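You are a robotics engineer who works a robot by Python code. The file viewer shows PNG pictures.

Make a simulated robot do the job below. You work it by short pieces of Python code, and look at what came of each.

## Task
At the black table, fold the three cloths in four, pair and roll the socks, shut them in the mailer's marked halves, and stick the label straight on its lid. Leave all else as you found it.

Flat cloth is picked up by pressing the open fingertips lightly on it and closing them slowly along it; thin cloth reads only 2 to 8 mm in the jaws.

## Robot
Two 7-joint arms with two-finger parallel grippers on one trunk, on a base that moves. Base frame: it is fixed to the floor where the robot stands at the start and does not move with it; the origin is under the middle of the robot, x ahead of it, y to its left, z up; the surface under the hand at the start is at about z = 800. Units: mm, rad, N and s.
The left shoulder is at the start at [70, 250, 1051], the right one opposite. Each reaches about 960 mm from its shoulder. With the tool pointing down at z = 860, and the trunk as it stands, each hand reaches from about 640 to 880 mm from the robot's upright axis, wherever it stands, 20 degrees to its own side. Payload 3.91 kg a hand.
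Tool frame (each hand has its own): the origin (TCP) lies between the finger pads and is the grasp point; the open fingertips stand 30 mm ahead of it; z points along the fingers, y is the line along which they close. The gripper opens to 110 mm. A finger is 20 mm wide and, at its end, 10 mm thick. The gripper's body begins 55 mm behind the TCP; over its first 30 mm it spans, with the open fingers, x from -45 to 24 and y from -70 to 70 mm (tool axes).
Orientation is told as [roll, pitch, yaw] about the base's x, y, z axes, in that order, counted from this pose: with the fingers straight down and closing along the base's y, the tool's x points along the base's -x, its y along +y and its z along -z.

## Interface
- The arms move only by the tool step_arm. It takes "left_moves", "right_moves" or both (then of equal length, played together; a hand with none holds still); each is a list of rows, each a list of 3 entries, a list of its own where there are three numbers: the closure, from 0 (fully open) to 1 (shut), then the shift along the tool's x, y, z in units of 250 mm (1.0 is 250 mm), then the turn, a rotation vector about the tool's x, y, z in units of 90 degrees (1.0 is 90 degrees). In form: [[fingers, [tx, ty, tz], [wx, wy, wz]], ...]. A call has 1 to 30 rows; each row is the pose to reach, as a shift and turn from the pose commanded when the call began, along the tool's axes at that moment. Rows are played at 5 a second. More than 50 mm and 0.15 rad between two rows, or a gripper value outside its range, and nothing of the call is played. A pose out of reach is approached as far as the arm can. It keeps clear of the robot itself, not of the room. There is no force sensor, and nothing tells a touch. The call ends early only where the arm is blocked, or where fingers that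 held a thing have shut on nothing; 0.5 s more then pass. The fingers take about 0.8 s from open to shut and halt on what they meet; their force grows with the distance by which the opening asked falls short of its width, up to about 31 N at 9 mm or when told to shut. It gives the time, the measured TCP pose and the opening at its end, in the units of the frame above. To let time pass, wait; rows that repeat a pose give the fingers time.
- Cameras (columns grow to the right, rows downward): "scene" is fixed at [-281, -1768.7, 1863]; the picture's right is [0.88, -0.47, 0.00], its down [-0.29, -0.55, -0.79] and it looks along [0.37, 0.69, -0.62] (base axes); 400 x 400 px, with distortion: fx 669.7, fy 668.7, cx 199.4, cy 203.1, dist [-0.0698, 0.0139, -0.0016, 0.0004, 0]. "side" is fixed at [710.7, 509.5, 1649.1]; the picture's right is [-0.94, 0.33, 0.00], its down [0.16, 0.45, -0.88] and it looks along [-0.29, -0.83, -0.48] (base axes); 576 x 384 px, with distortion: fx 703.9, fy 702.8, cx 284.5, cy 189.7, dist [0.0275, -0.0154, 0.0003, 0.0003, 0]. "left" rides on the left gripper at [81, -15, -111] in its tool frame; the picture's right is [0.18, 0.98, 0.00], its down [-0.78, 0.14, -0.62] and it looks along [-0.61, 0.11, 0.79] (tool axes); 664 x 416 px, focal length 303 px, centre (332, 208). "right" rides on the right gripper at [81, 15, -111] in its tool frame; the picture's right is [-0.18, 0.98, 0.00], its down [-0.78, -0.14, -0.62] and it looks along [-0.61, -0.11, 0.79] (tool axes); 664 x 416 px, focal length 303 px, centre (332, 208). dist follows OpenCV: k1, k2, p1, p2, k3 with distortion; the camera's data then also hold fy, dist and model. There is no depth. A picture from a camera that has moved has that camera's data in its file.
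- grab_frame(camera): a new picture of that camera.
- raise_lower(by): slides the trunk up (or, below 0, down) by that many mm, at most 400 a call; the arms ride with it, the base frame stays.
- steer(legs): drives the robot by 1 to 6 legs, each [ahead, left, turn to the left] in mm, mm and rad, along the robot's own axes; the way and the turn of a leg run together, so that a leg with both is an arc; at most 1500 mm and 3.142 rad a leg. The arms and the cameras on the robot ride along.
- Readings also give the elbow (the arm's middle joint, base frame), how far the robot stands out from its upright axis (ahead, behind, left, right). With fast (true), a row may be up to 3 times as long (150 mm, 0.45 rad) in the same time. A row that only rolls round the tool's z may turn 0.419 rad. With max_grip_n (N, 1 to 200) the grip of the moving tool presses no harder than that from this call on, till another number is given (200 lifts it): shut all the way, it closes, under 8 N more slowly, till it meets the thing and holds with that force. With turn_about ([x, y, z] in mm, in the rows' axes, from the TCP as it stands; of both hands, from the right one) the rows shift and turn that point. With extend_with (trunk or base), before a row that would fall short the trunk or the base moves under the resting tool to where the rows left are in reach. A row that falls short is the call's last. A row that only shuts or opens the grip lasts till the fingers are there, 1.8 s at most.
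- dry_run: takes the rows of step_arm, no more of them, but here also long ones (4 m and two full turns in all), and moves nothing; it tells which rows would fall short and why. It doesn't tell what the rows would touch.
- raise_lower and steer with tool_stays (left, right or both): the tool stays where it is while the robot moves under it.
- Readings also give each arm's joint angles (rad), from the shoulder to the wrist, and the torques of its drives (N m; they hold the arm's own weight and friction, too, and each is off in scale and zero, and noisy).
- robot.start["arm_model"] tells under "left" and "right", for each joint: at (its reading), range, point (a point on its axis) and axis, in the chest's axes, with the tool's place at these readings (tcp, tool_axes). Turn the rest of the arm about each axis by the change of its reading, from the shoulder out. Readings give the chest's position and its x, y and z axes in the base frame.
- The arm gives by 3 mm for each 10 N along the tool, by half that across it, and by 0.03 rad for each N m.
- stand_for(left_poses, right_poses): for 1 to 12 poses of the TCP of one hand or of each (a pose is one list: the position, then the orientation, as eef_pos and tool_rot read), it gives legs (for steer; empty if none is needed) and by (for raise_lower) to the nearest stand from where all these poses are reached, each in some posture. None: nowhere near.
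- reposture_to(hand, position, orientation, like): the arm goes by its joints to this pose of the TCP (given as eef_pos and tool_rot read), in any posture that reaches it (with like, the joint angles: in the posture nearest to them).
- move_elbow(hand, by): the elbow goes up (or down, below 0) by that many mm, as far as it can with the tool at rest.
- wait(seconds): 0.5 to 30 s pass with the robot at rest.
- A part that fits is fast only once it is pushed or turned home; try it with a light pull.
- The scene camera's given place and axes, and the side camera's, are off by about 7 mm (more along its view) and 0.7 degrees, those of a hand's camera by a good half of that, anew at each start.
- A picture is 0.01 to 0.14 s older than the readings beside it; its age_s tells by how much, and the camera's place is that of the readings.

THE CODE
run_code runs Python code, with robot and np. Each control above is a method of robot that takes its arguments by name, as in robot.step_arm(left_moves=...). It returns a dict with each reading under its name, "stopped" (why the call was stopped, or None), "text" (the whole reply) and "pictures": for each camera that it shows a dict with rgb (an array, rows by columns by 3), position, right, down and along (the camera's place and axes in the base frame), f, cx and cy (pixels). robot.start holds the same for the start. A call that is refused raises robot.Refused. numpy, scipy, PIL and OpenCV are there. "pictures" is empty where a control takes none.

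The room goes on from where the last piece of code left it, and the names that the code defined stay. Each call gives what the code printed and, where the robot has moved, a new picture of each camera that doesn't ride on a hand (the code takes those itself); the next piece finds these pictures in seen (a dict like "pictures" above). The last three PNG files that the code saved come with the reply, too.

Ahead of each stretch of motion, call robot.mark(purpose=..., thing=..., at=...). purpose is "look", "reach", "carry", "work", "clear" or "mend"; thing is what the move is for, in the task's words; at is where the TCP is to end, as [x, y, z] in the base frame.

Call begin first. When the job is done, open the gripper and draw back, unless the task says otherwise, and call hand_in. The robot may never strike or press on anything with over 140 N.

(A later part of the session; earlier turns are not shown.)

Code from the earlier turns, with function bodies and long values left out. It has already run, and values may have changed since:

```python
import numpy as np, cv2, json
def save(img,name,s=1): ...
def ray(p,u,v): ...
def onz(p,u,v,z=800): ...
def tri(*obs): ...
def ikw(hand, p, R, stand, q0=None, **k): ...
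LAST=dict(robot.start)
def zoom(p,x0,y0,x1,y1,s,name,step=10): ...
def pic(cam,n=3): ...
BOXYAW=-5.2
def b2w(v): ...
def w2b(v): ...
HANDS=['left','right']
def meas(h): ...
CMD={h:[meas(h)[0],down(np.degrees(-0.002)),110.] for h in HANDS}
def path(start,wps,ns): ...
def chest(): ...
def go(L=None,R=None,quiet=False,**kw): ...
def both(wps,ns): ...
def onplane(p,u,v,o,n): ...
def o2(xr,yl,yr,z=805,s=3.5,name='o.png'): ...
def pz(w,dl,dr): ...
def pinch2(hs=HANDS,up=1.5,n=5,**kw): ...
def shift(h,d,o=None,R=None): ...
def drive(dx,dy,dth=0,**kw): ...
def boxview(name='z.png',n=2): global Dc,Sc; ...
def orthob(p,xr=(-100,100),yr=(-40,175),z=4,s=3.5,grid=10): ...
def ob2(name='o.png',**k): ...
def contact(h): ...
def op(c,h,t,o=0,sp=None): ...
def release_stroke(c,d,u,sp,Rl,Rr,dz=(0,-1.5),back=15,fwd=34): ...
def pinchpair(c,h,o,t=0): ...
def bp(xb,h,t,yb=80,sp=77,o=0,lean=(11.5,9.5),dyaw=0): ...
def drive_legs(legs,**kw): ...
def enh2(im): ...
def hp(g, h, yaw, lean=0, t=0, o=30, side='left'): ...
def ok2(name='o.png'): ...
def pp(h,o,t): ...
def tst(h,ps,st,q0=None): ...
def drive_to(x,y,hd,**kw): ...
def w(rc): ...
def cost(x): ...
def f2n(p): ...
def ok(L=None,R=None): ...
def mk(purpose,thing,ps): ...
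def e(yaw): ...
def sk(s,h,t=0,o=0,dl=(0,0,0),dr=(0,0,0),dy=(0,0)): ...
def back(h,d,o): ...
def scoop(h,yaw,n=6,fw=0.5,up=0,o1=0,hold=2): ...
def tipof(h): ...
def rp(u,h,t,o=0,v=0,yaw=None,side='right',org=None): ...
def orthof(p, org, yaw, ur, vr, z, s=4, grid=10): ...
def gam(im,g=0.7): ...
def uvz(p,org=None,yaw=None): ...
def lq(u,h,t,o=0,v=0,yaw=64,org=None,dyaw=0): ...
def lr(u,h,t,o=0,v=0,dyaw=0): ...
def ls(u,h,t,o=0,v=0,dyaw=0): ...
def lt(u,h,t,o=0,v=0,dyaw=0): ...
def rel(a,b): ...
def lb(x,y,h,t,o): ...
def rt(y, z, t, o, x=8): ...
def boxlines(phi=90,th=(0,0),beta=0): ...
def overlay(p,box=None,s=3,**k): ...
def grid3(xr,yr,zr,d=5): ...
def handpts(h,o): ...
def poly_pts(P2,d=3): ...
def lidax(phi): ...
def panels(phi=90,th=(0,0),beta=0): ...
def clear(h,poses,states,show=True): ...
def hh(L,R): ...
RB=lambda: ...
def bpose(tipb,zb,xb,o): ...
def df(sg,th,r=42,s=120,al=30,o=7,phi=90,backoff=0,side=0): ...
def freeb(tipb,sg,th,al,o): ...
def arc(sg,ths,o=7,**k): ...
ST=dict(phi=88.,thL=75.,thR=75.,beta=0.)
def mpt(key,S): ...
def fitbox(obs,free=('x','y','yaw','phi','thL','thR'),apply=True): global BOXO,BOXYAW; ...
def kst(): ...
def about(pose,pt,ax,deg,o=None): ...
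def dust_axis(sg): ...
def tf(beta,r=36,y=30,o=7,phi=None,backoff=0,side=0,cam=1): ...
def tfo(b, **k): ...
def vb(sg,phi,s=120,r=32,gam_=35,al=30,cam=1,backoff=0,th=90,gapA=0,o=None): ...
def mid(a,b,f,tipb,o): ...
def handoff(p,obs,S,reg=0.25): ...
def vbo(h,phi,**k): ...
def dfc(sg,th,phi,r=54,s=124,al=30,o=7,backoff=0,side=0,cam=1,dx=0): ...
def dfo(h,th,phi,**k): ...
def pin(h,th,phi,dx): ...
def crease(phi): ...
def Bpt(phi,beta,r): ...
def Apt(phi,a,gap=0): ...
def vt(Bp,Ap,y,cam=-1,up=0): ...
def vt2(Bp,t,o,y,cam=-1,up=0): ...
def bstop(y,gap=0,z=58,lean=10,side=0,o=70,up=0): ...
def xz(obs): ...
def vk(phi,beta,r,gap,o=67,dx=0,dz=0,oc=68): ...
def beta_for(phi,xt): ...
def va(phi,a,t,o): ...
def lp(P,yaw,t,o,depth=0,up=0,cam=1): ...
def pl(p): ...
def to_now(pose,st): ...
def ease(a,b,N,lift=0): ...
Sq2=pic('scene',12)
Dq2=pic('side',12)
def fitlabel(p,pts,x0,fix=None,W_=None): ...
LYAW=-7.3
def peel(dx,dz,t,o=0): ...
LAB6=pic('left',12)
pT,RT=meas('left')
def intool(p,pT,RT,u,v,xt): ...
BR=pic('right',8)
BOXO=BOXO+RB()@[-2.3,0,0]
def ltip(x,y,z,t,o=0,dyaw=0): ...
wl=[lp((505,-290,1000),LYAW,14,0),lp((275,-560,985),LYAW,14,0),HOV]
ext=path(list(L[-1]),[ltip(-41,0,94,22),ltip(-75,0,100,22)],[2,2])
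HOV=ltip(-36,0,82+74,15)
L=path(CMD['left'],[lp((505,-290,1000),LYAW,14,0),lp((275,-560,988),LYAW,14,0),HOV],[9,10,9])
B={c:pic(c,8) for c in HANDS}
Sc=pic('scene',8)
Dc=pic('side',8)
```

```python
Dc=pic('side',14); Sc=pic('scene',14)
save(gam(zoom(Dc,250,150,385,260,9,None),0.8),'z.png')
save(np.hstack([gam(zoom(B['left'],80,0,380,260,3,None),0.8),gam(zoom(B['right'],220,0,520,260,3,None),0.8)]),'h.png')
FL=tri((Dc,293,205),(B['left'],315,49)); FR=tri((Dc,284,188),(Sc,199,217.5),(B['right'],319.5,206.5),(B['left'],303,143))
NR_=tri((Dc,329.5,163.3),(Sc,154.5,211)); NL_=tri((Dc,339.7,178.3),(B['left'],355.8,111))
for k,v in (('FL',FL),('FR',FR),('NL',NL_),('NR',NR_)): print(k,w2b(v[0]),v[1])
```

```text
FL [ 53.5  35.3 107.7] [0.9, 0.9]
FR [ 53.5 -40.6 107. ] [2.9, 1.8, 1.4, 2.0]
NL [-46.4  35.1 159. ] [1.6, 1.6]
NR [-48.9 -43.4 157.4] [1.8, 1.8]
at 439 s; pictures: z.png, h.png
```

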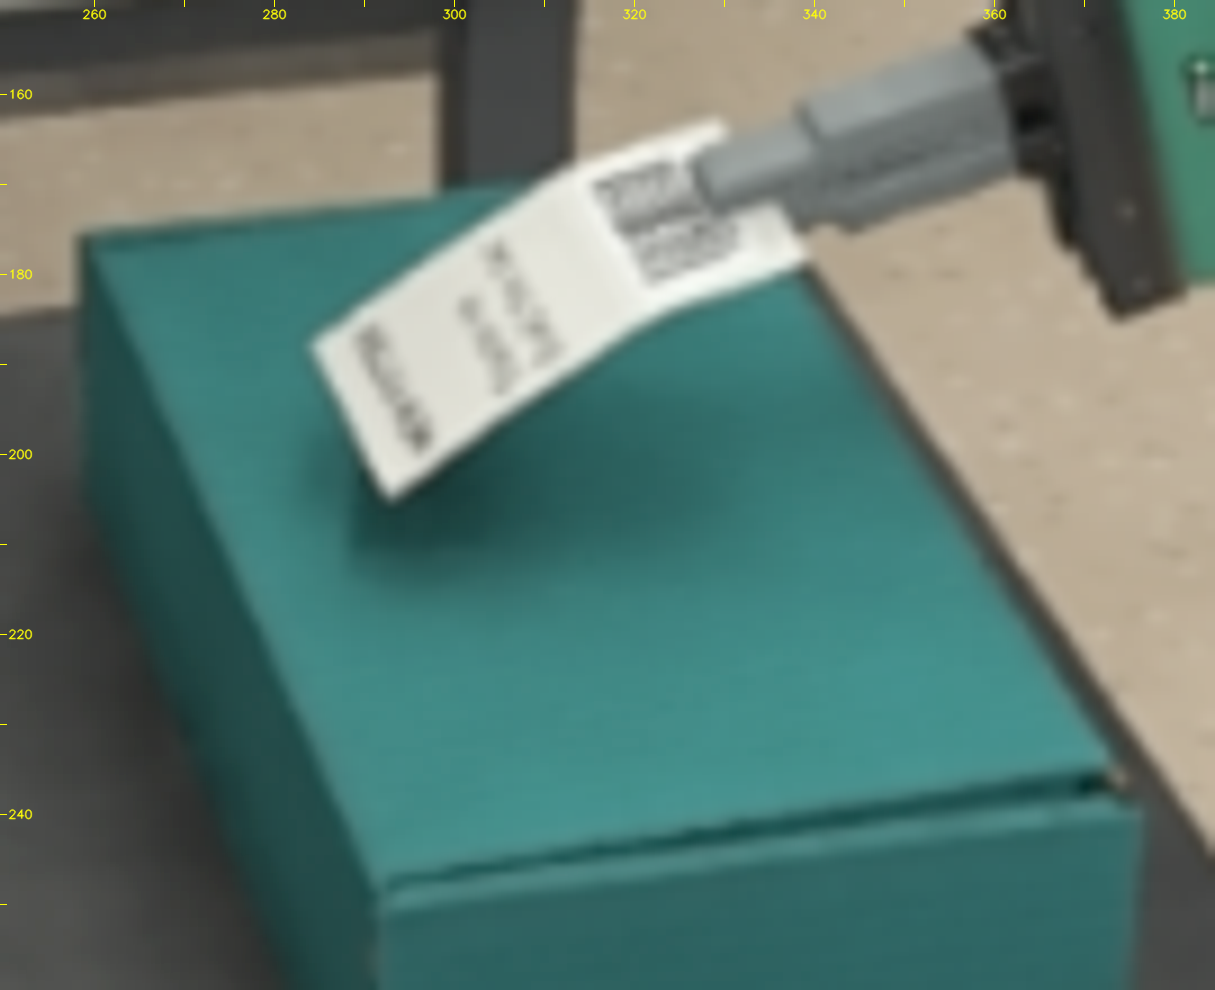

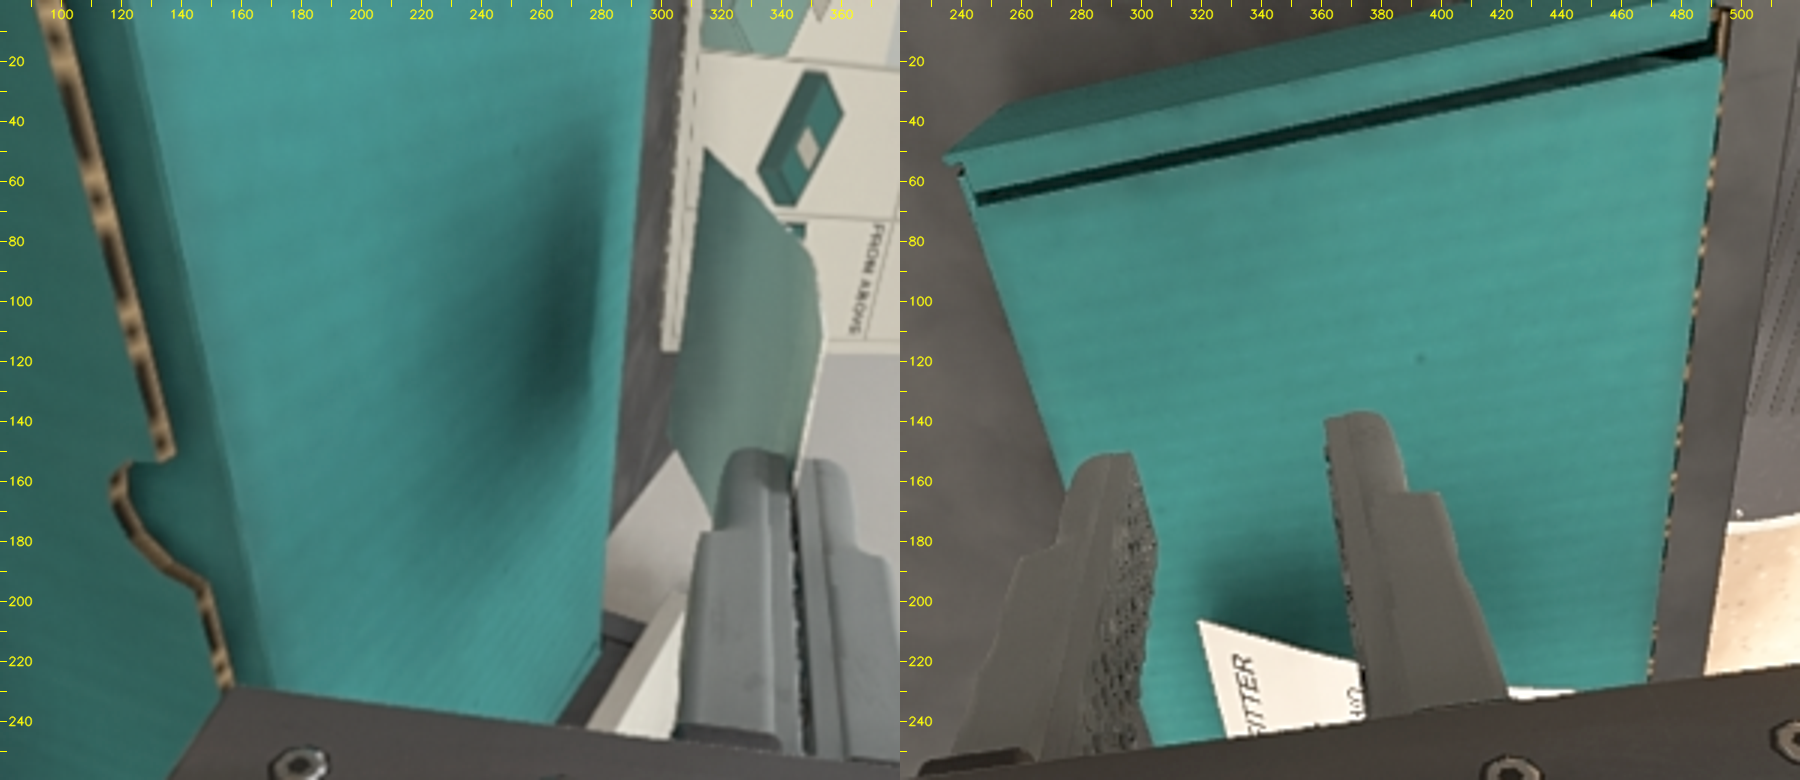

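```python
for uv in ((137,152),(149,195)): print('notch',w2b(onz(B['left'],*uv,802+79)))
print('rim',[w2b(onz(B['left'],*uv,802+79)) for uv in ((101,5),(137,145),(157,225))])
print('lid front',xz([(B['left'],124,5),(B['left'],170,220),(B['right'],491,40),(B['right'],471,200)]))
print('tip now',w2b(meas('left')[0]+30*meas('left')[1][:,2]))
```

```text
notch [-87.7  10.9  79. ]
notch [-87.1 -11.5  79. ]
rim [array([-87.5,  61.4,  79. ]), array([-86.9,  13.7,  79. ]), array([-86.7, -30.2,  79. ])]
[-85.   85.3] res [ 0.2 -0.2  0.  -0. ]
lid front [-85.00733419  85.34953226]
tip now [-35.2  -0.4 154.7]
at 439 s; pictures: none, as the robot has not moved
```

```python
YL=3.0
L=path(CMD['left'],[ltip(-32,YL,144,16,dyaw=-0.2),ltip(-31.5,YL,132.5,17,dyaw=-0.2),ltip(-38,YL,121,20,dyaw=-0.2)],[3,3,3])
def rp(x,z,o,y=0,t=0): 
    a=np.radians(t); return bpose((x,y,z),(np.sin(a),0,-np.cos(a)),(0,-1,0),o)
Rr_=ease(CMD['right'],rp(21,140,28,y=-22),len(L),6)
print(hh(L,Rr_))
if ok(L,Rr_):
    mk('carry','label',[ltip(-43.7,YL,96.5,24)]); r=go(L,Rr_)
B={c:pic(c,8) for c in HANDS}; Sc=pic('scene',8); Dc=pic('side',8)
save(np.hstack([gam(zoom(B['left'],130,0,430,260,3,None),0.8),gam(zoom(B['right'],200,0,500,260,3,None),0.8)]),'h.png')
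save(gam(zoom(Dc,240,110,540,330,4.5,None),0.8),'z.png')
```

```text
(33.1, 7)
L 9 (np.float64(4.6), np.float64(0.017))
R 9 (np.float64(13.9), np.float64(0.0))
every row is in reach
t 442.0 stopped None
  left [ 146.2 -717.   932.1] [ 70.3   0.1 -96.1] open 0.0 q [ 0.34  0.03 -1.38  1.88 -0.9  -1.73 -0.29] elb [  16. -344.  897.]
  right [ 229.3 -751.1  972. ] [ 0.  -0.3 83.8] open 28.2 q [ 1.78  0.48 -2.13  1.91  1.6  -1.08 -0.33] elb [   70. -1038.  1338.]
  base [-243.6, -527.7, -0.245] chest [-241.2, -531.4, 1272.5]
  dev left [ 0.8 -0.2 -1.2] [ 0.001 -0.005  0.003] tq [14.44, -9.04, 6.1, 4.48, -0.82, 0.48, 0.08]
  dev right [-0.1 -0.1  0. ] [ 0.005 -0.001 -0.003] tq [22.11, -0.63, 8.58, -1.45, -0.06, -0.14, 0.15]
at 442 s; pictures: scene, side, h.png, z.png
```

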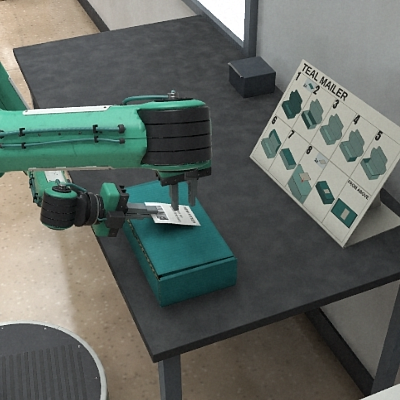

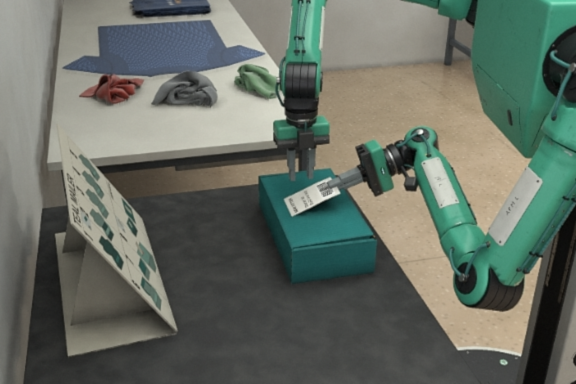

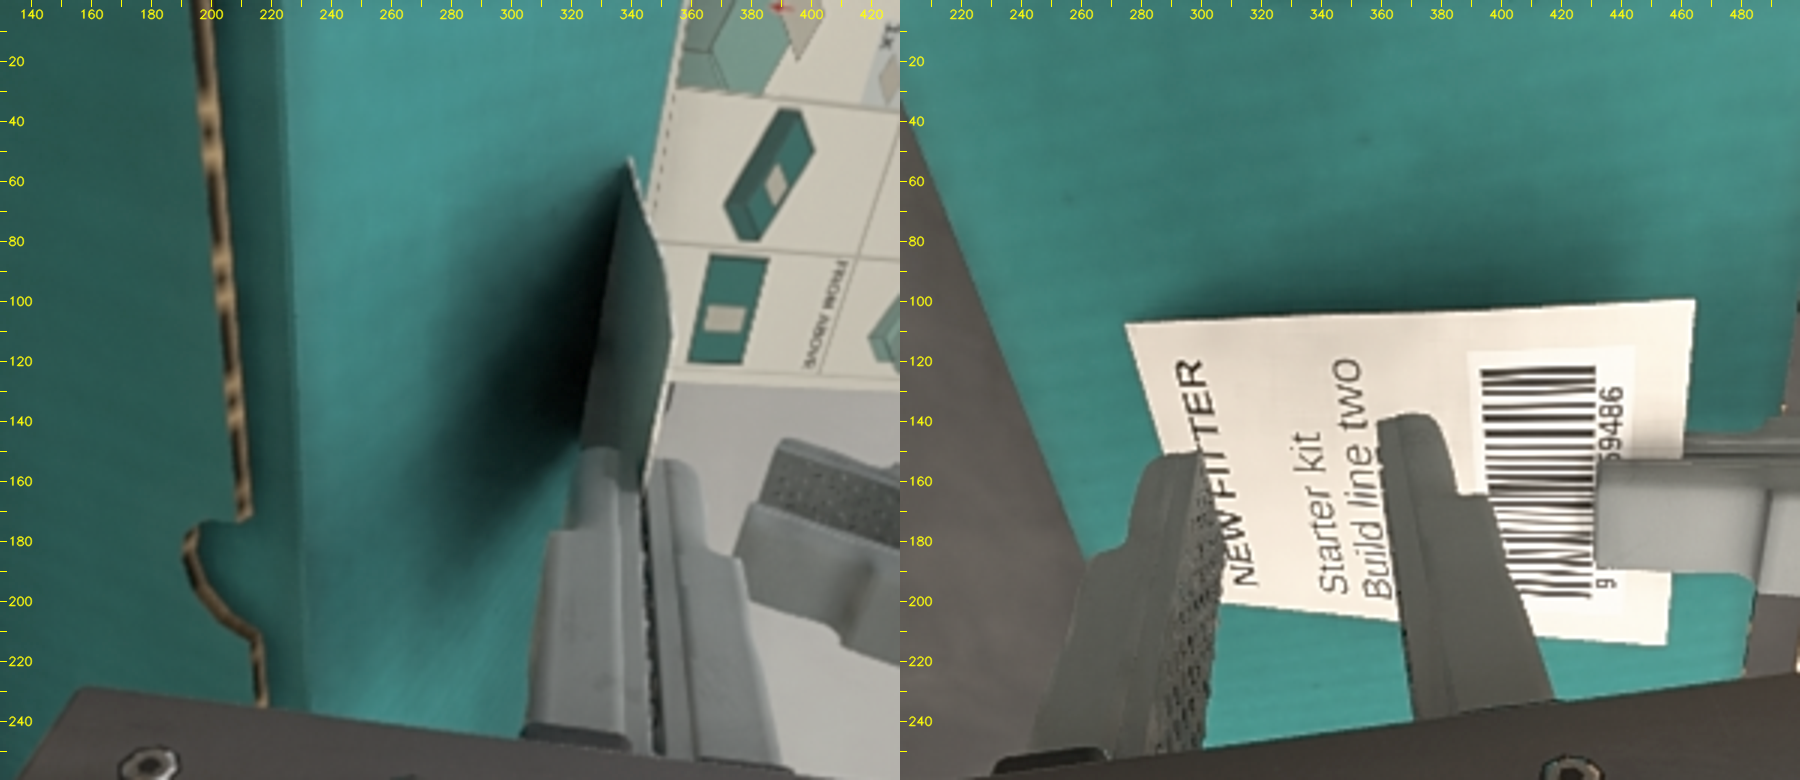

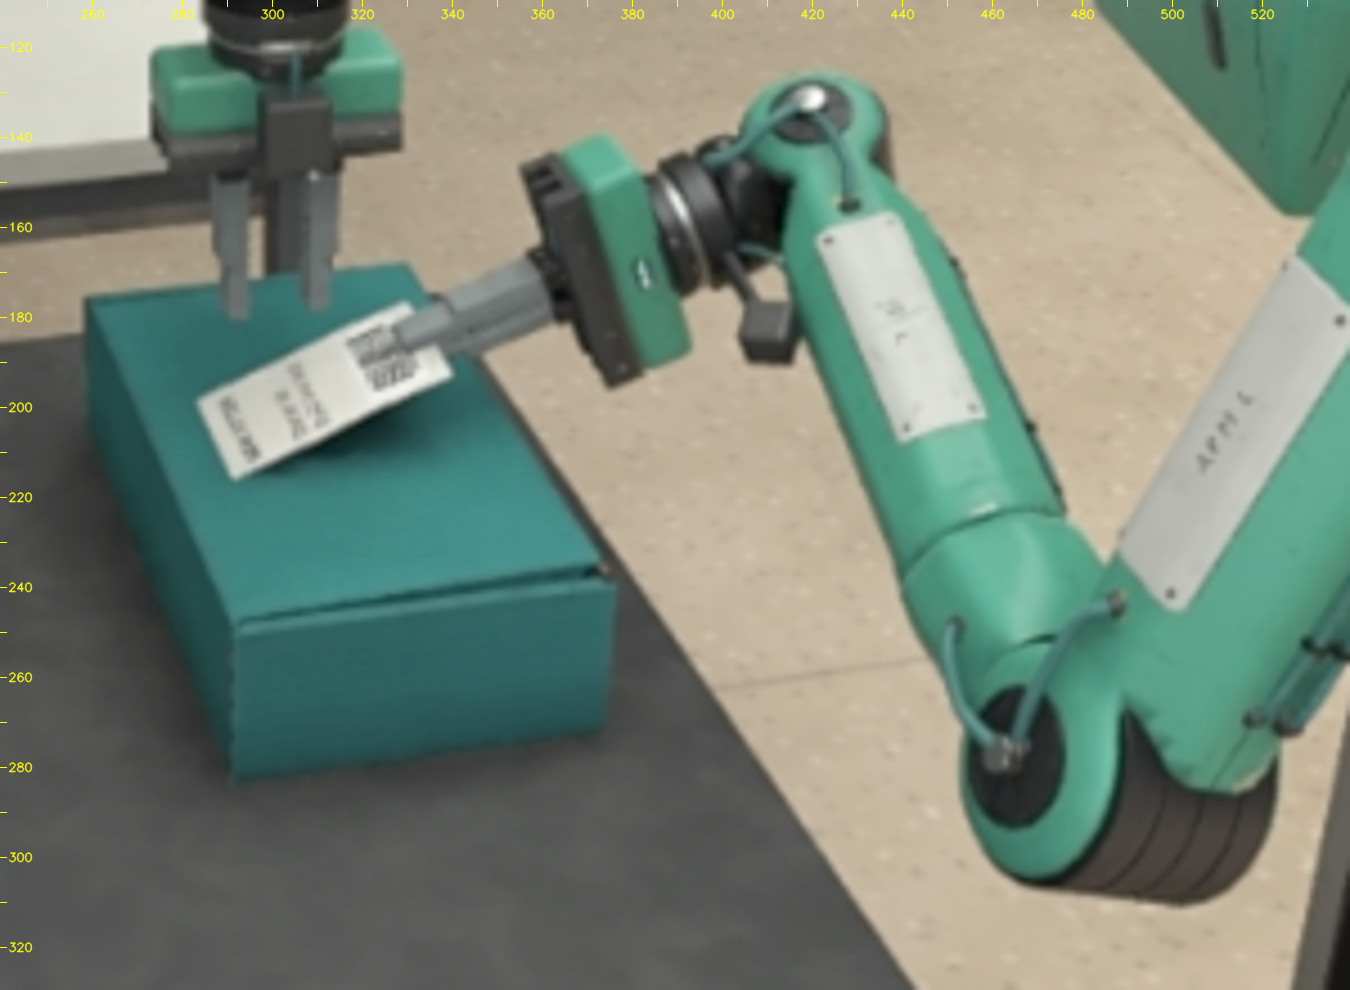

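```python
Z_=802+82
print('right cam FR',w2b(onz(B['right'],274.5,107,Z_)),'far edge',w2b(onz(B['right'],287.5,151,Z_)))
print('right cam lid back edge',[w2b(onz(B['right'],*uv,802+80.5)) for uv in ((200.5,34),(261,186))])
print('side FR',w2b(onz(Dc,283,198.5,Z_)),'FL',w2b(onz(Dc,291.7,216.3,Z_)),'lid BL,BR,FL',[w2b(onz(Dc,*uv,z)) for uv,z in (((292,247.5),883),((260,176.5),883),((372.5,234.5),887))])
for k,ob in (('NR',((B['right'],464.3,99.3),(Dc,330,176.7))),('NL',((B['right'],454.7,214.3),(Dc,340,192.7),(B['left'],354.5,111))),('FR',((B['right'],274.5,107),(Dc,283,198.5))),('FL',((B['left'],339,52),(Dc,291.7,216.3)))):
    v=tri(*ob); print(k,w2b(v[0]),v[1])
```

```text
right cam FR [ 56.4 -36.5  82. ] far edge [56.6 -4.2 82. ]
right cam lid back edge [array([ 86. , -84.1,  80.5]), array([85.5, 22.2, 80.5])]
side FR [ 57.3 -42.7  82. ] FL [56.5 36.3 82. ] lid BL,BR,FL [array([ 83.7, 151.6,  81. ]), array([  86. , -158.9,   81. ]), array([-84.9, 146.2,  85. ])]
NR [-48.1 -37.8 127.4] [0.4, 0.4]
NL [-48.6  38.2 125.5] [0.7, 2.1, 2.2]
FR [ 57.1 -37.6  84.5] [1.4, 1.4]
FL [56.7 38.8 81.6] [1.6, 1.6]
at 442 s; pictures: none, as the robot has not moved
```

```python
L=path(CMD['left'],[ltip(-42.2,YL,107.5,22,dyaw=-0.2),ltip(-43.4,YL,98,24,dyaw=-0.2)],[3,3]); L+=[L[-1]]*5
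Rr_=path(CMD['right'],[rp(21,126,28,y=-8,t=-0.5),rp(20,104,28,y=0,t=-1.2),rp(20,87,28,t=-1.2),rp(20,79.5,28,t=-1.2)],[3,3,2,3])
print(hh(L,Rr_))
if ok(L,Rr_):
    mk('work','label',Rr_); r=go(L,Rr_)
B={c:pic(c,8) for c in HANDS}; Sc=pic('scene',8); Dc=pic('side',8)
save(np.hstack([gam(zoom(B['left'],130,0,430,260,3,None),0.8),gam(zoom(B['right'],200,0,560,260,3,None),0.8)]),'h.png')
save(gam(zoom(Dc,240,130,420,300,5.5,None),0.8),'z.png')
```

```text
(27.8, 7)
L 11 (np.float64(4.9), np.float64(0.012))
R 11 (np.float64(9.5), np.float64(0.004))
every row is in reach
t 444.5 stopped None
  left [ 141.4 -716.5  909.6] [ 65.9   0.2 -96.2] open 0.2 q [ 0.31  0.03 -1.36  1.86 -0.85 -1.71 -0.28] elb [   5. -341.  892.]
  right [ 230.7 -728.9  918.2] [ 1.6 -0.1 83.9] open 28.6 q [ 1.68  0.39 -2.15  1.83  1.56 -1.03 -0.3 ] elb [   94. -1012.  1302.]
  base [-243.6, -527.8, -0.245] chest [-242.8, -531.1, 1271.1]
  dev left [ 0.6 -0.2 -2.6] [0.004 0.001 0.001] tq [15.41, -10.96, 5.84, 6.14, -1.5, 0.26, -0.05]
  dev right [-0.7  0.2  6.7] [ 0.003  0.007 -0.001] tq [16.09, -1.62, 3.03, -0.79, -0.59, 0.52, 0.2]
at 445 s; pictures: scene, side, h.png, z.png
```

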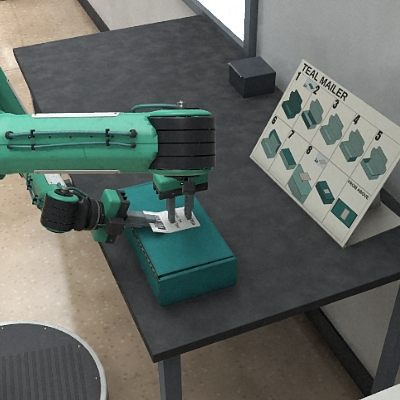

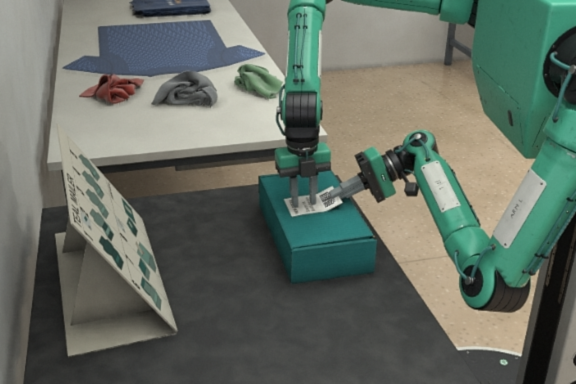

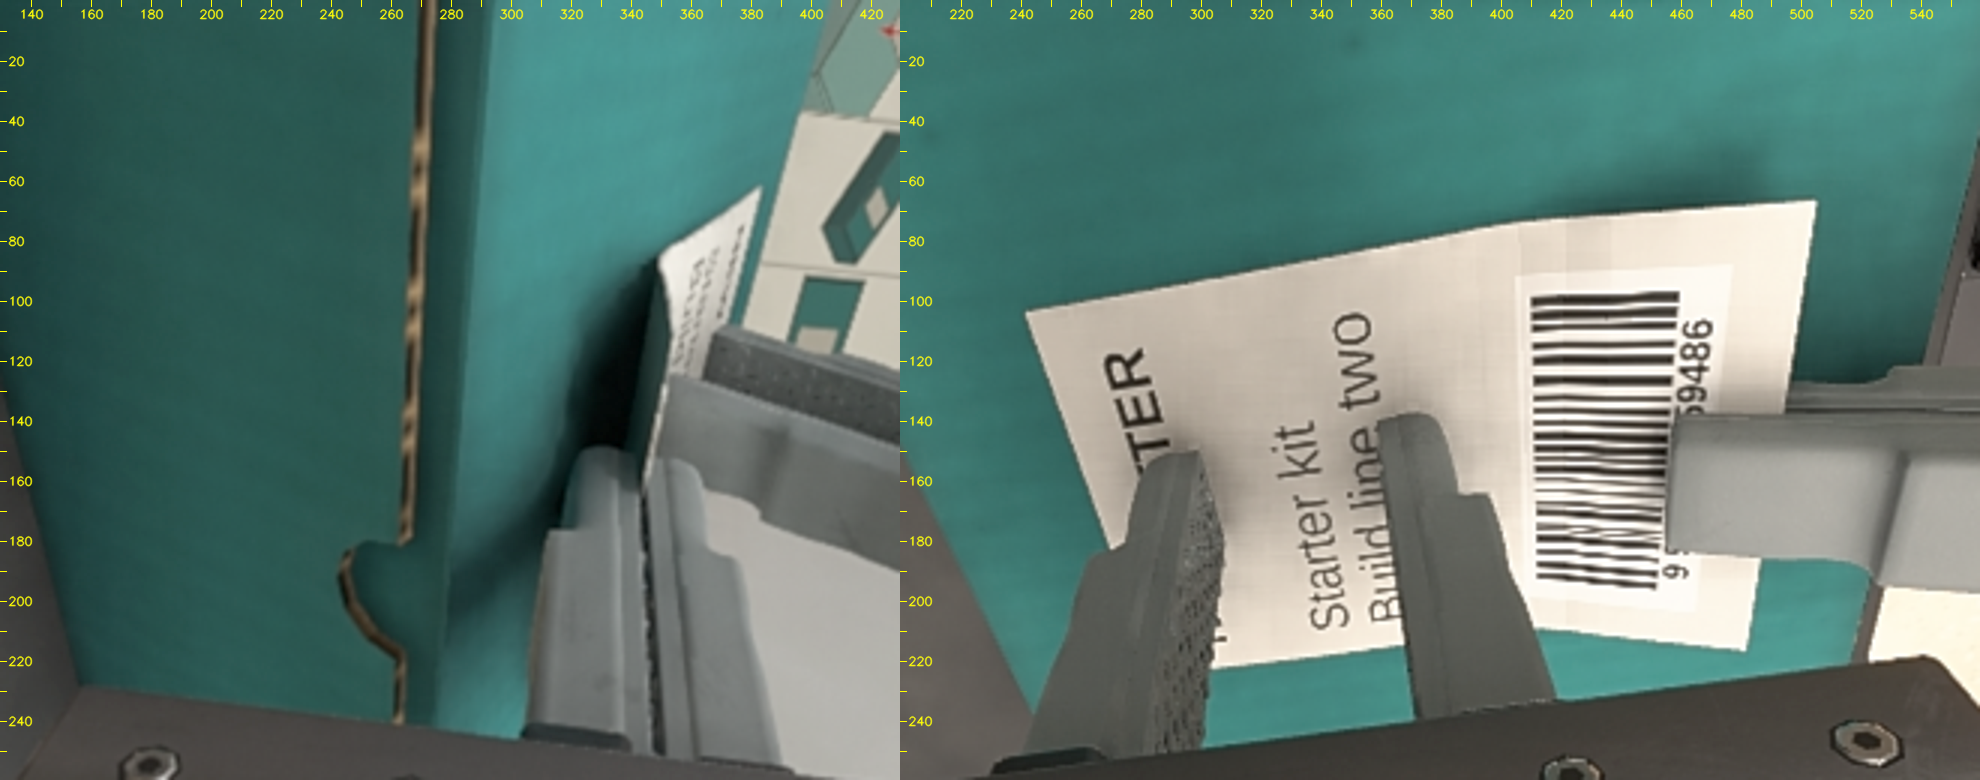

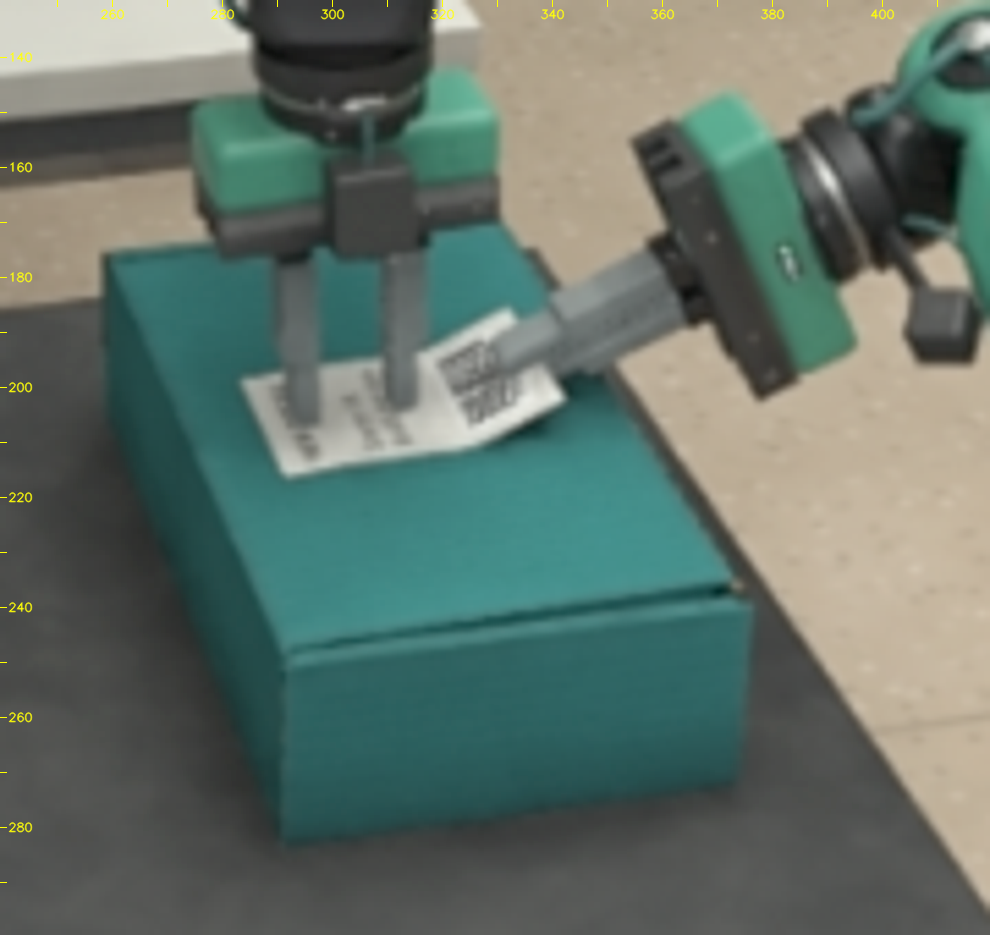

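```python
pL,RL,_=CMD['left']; upv=RL[:,1]*np.sign(RL[2,1]); ax=RL[:,2]
L=[(pL+upv*3.5,RL,13),(pL+upv*6.5,RL,13),(pL+upv*6.5,RL,13),(pL+upv*6.0-ax*7,RL,13),(pL+upv*5.5-ax*16,RL,13),(pL+upv*5.5-ax*27+RB()@[0,3,0],RL,14)]
if ok(L):
    mk('clear','label',L); r=go(L)
B={c:pic(c,8) for c in HANDS}; Sc=pic('scene',8); Dc=pic('side',8)
save(np.hstack([gam(zoom(B['left'],200,0,460,260,3,None),0.8),gam(zoom(B['right'],200,0,600,260,3,None),0.8)]),'h.png')
save(gam(zoom(Dc,240,130,420,300,5.5,None),0.8),'z.png')
```

```text
L 6 (np.float64(11.4), np.float64(0.0))
every row is in reach
t 446.7 stopped None
  left [ 118.9 -710.7  926.8] [ 66.1   0.  -96.2] open 13.1 q [ 0.28  0.02 -1.37  1.92 -0.9  -1.75 -0.33] elb [ -10. -342.  889.]
  right [ 230.8 -728.9  917.6] [ 1.5 -0.1 83.9] open 28.7 q [ 1.68  0.39 -2.15  1.83  1.56 -1.03 -0.3 ] elb [   94. -1012.  1302.]
  base [-243.6, -527.7, -0.245] chest [-242.8, -531.0, 1272.5]
  dev left [ 0.1  0.2 -1.4] [-0.    -0.002  0.001] tq [12.82, -9.43, 5.29, 4.42, -0.75, 0.54, 0.14]
  dev right [-0.6  0.2  6.1] [ 0.003  0.005 -0.001] tq [17.29, -1.26, 4.63, -0.89, -0.52, 0.51, 0.1]
at 447 s; pictures: scene, side, h.png, z.png
```

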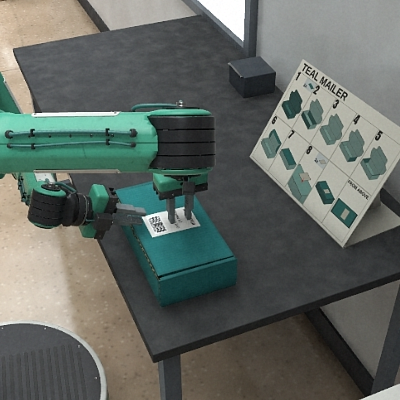

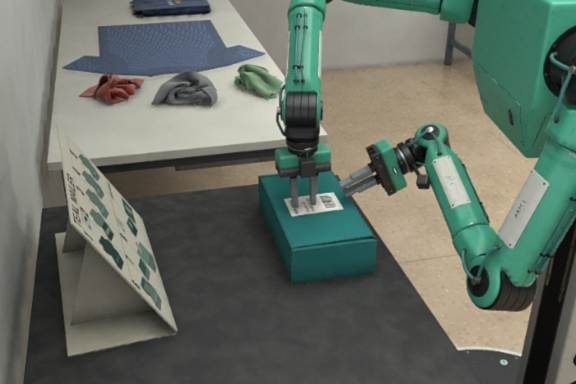

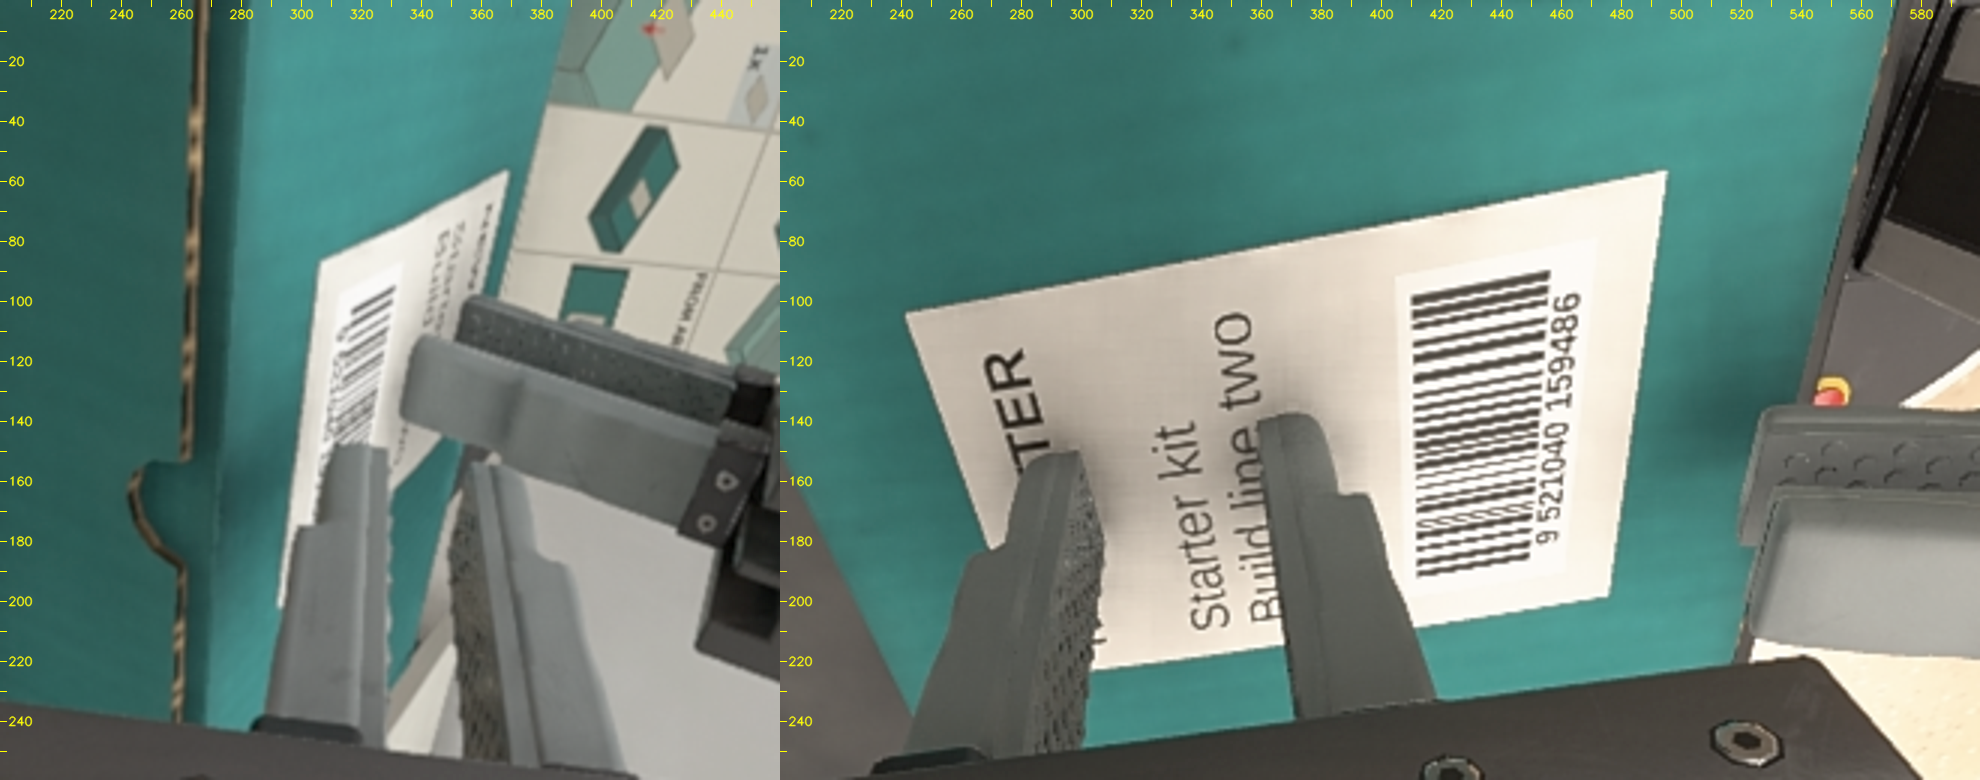

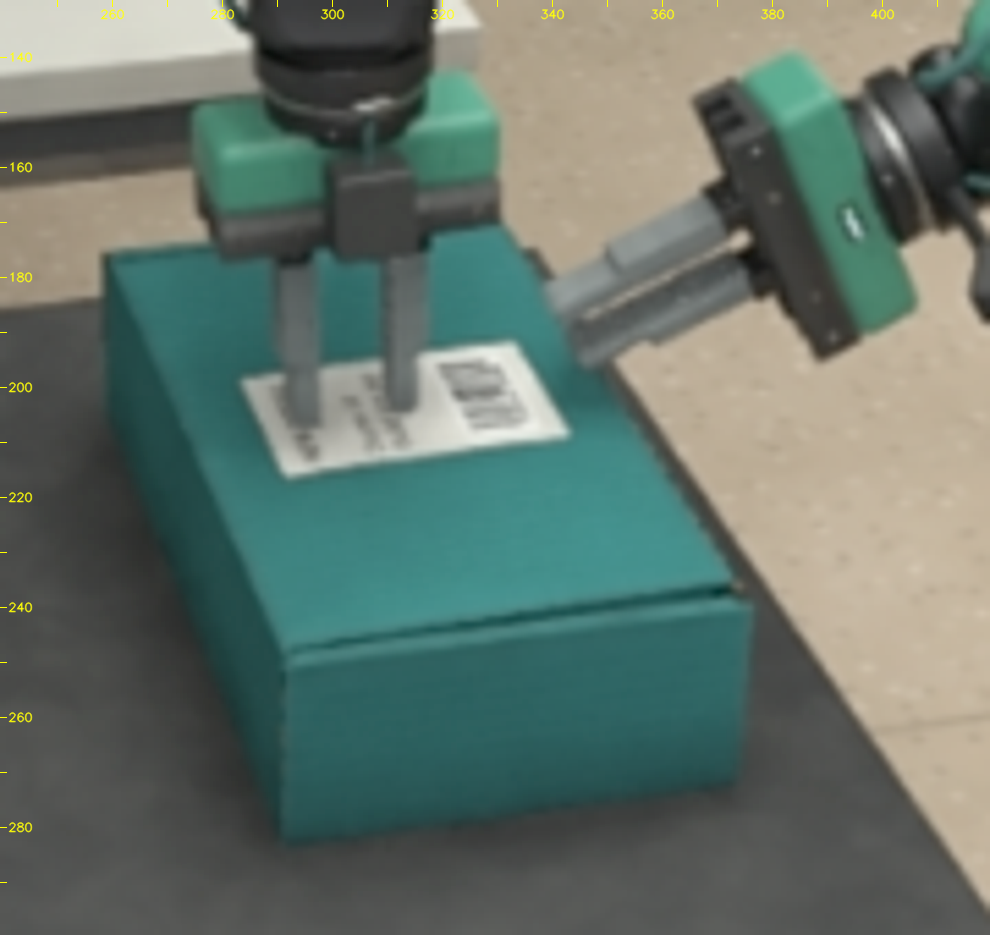

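```python
Rr_=path(CMD['right'],[rp(20,88,28,t=-1.3),rp(12,99,44,t=-1.5),rp(0,96,66,t=-1.5),rp(-1,87,66,t=-1.5),rp(-1,78.5,66,t=-1.5)],[2,2,3,2,3]); Rr_+=[Rr_[-1]]*2
endL=lp((185,-500,1000),-10,32,70)
L=path(CMD['left'],[ltip(-82,60,135,26,o=30),endL],[5,9])
print(hh(L,Rr_)); clear('left',L,kst())
if ok(L,Rr_):
    mk('work','label',Rr_); r=go(L,Rr_)
B={c:pic(c,8) for c in HANDS}; Sr=pic('scene',12); Dr=pic('side',12)
save(np.hstack([B['left']['rgb'],B['right']['rgb']]),'h.png',1.3)
save(np.vstack([np.hstack([gam(zoom(a,130,240,240,295,7,None),0.7),gam(zoom(b,280,205,390,260,7,None),0.7)]) for a,b in ((Sq2,Dq2),(Sr,Dr))]),'z.png')
```

```text
(26.8, 5)
left {('fing', 'lid'): (17.7, 0), ('fing', 'tuck'): (18.4, 0), ('fing', 'tray'): (22.4, 0), ('fing', 'dustL'): (52.9, 8)}
L 14 (np.float64(25.6), np.float64(0.014))
R 14 (np.float64(7.3), np.float64(0.002))
left hand would fall short: row 13, 14 (row 13: joint 4 at its end (1 is at the shoulder); short by 8.0 mm and 0.0 rad; the last pose is in reach with the trunk moved by 50.0 mm; with extend_with the robot looks for a place from which the rows are in reach)
NOT OK
at 447 s; pictures: scene, side, h.png, z.png
```

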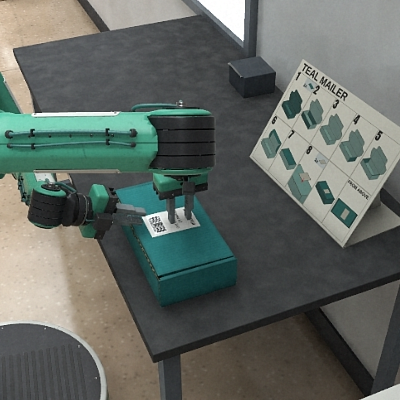

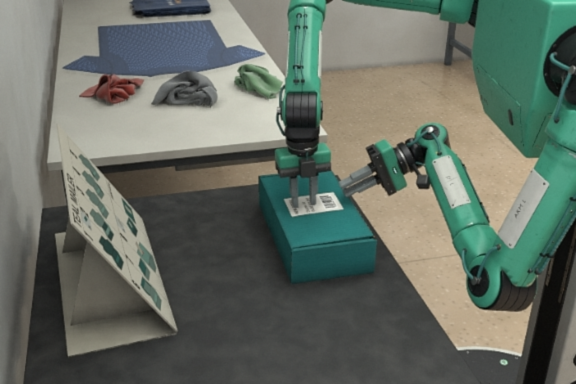

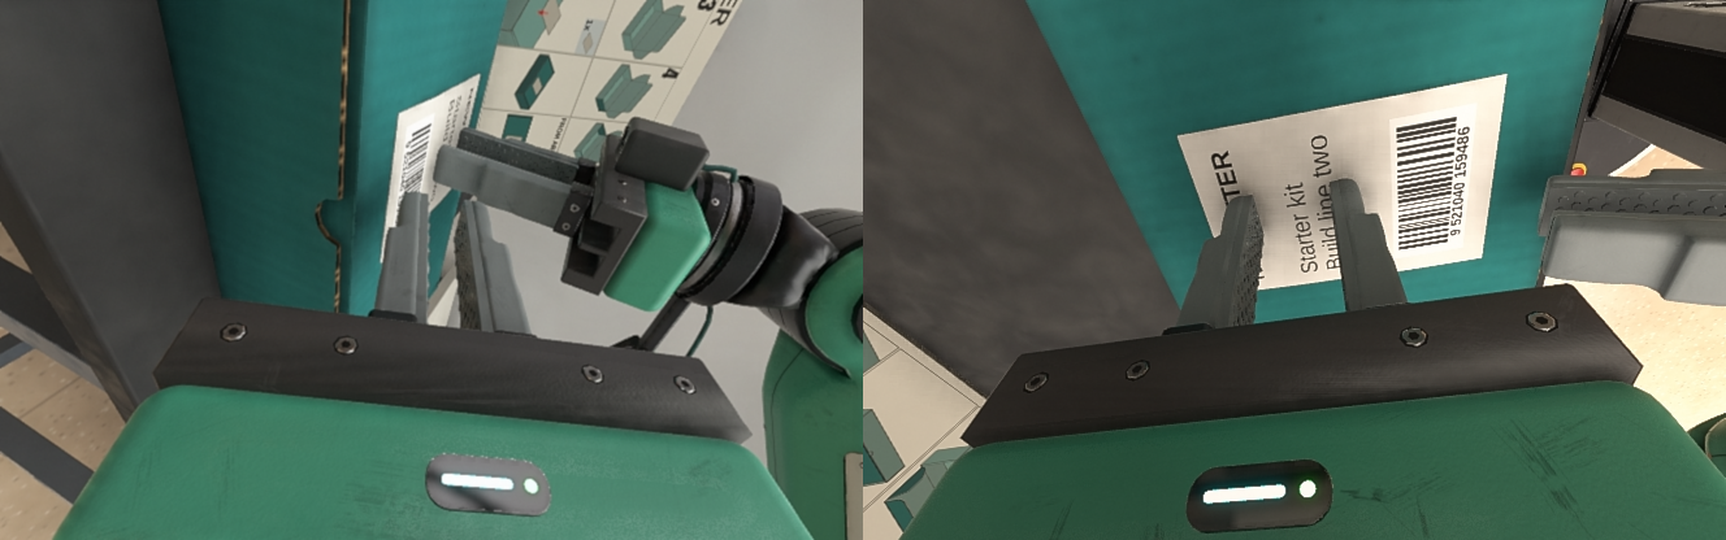

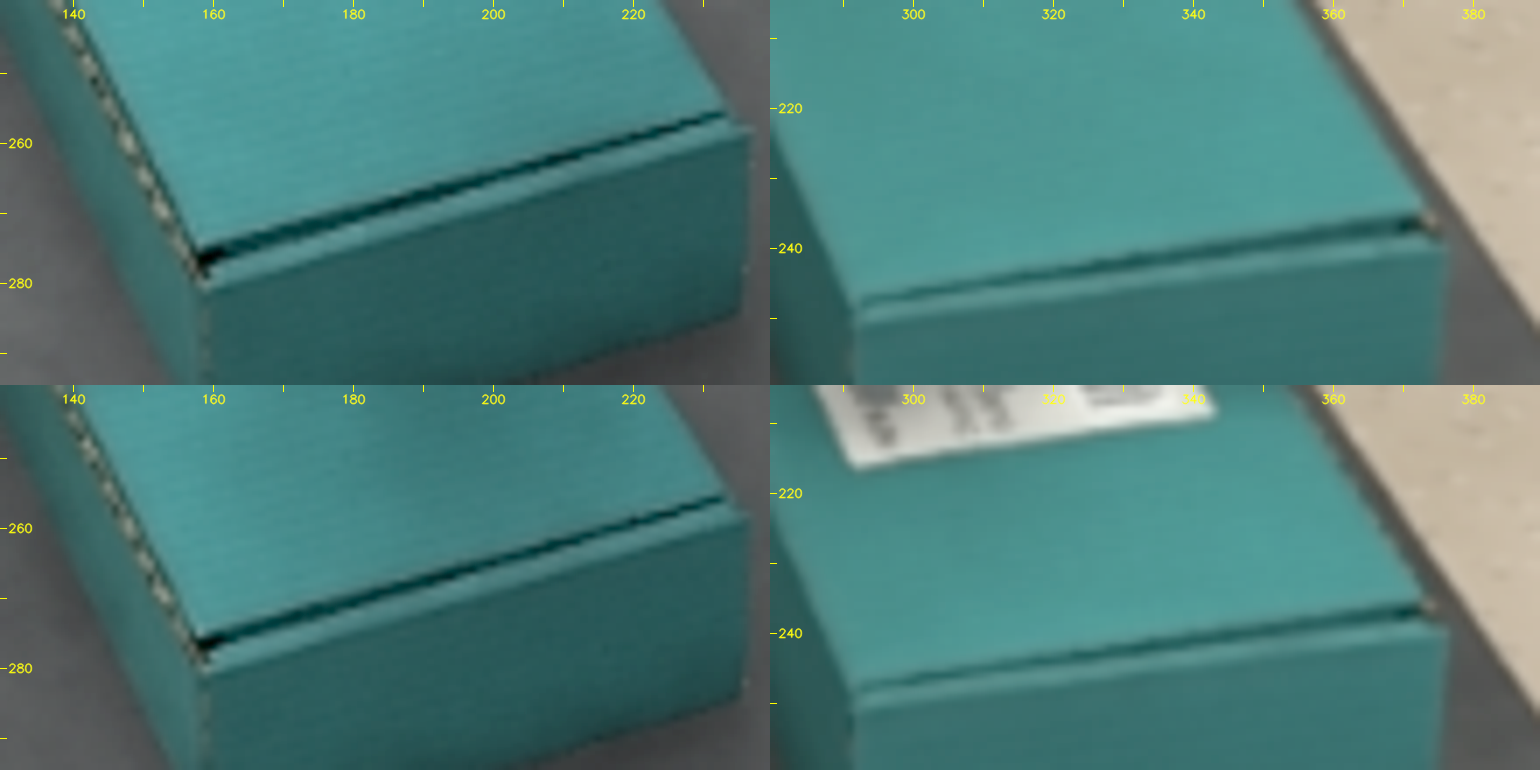

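```python
endL=lp((225,-545,1000),-14,26,70)
L=path(CMD['left'],[ltip(-80,60,138,25,o=30,dyaw=-2),endL],[5,9])
x0,y0,hd=LAST['robot x, y, heading']; STN=(x0,y0,np.degrees(hd),LAST['chest position'][2]); q=np.array(LAST['left_joint angles'])
for p_ in L[::2]+[L[-1]]:
    q,e_,m,pts=ikw('left',p_[0],p_[1],STN,q0=q,wnull=0.0,iters=40); print(np.round(q,2),pts[3].round(0),round(e_,1))
print(hh(L,Rr_)); good=ok(L,Rr_)
```

```text
[ 0.27  0.04 -1.37  1.95 -0.89 -1.76 -0.34] [  -9. -334.  888.] 0.0
[ 0.26  0.08 -1.38  2.04 -0.89 -1.78 -0.37] [  -7. -315.  887.] 0.0
[ 0.26  0.14 -1.37  2.12 -0.88 -1.79 -0.4 ] [  -4. -294.  888.] 0.0
[ 0.26  0.2  -1.36  2.21 -0.85 -1.79 -0.43] [   2. -271.  891.] 0.0
[ 0.27  0.27 -1.32  2.29 -0.79 -1.77 -0.46] [  14. -244.  898.] 0.0
[ 0.3   0.35 -1.26  2.36 -0.7  -1.74 -0.48] [  29. -214.  909.] 0.0
[ 0.33  0.45 -1.17  2.42 -0.57 -1.69 -0.5 ] [  46. -181.  926.] 0.0
[ 0.35  0.5  -1.12  2.44 -0.5  -1.66 -0.5 ] [  54. -163.  937.] 0.0
(23.0, 5)
L 14 (np.float64(23.0), np.float64(0.012))
R 14 (np.float64(7.3), np.float64(0.002))
every row is in reach
at 447 s; pictures: scene, side
```

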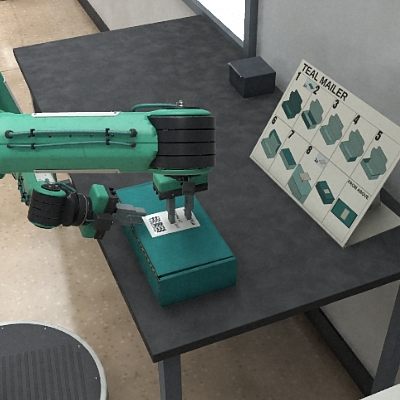

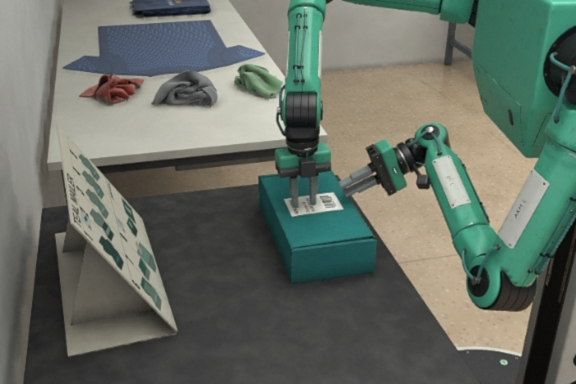

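```python
mk('work','label',Rr_); r=go(L,Rr_)
B={c:pic(c,8) for c in HANDS}; Sr=pic('scene',12); Dr=pic('side',12)
save(np.hstack([B['left']['rgb'],B['right']['rgb']]),'h.png',1.3)
save(np.vstack([np.hstack([gam(zoom(a,130,240,240,295,7,None),0.7),gam(zoom(b,280,205,390,260,7,None),0.7)]) for a,b in ((Sq2,Dq2),(Sr,Dr))]),'z.png')
print(w2b(meas('right')[0]+30*meas('right')[1][:,2]))
```

```text
t 450.4 stopped None
  left [ 199.6 -538.5 1011.5] [  64.1    0.  -103.8] open 70.0 q [ 0.28  0.48 -1.06  2.44 -0.52 -1.62 -0.56] elb [  31. -167.  926.]
  right [ 210.6 -726.6  917.1] [ 1.1  0.  83.8] open 66.1 q [ 1.69  0.4  -2.17  1.89  1.52 -1.02 -0.24] elb [   91. -1015.  1306.]
  base [-243.6, -527.7, -0.245] chest [-243.3, -529.9, 1272.3]
  dev left [ 0.8 -0.  -1.7] [-0.    -0.002  0.004] tq [14.07, 4.55, 6.55, 3.59, -0.59, 0.83, 0.13]
  dev right [-0.1  0.3  6.6] [-0.001 -0.007 -0.002] tq [16.56, -1.13, 4.21, -0.99, -0.34, 0.69, 0.11]
[-0.9  0.3 85.1]
at 451 s; pictures: scene, side, h.png, z.png
```

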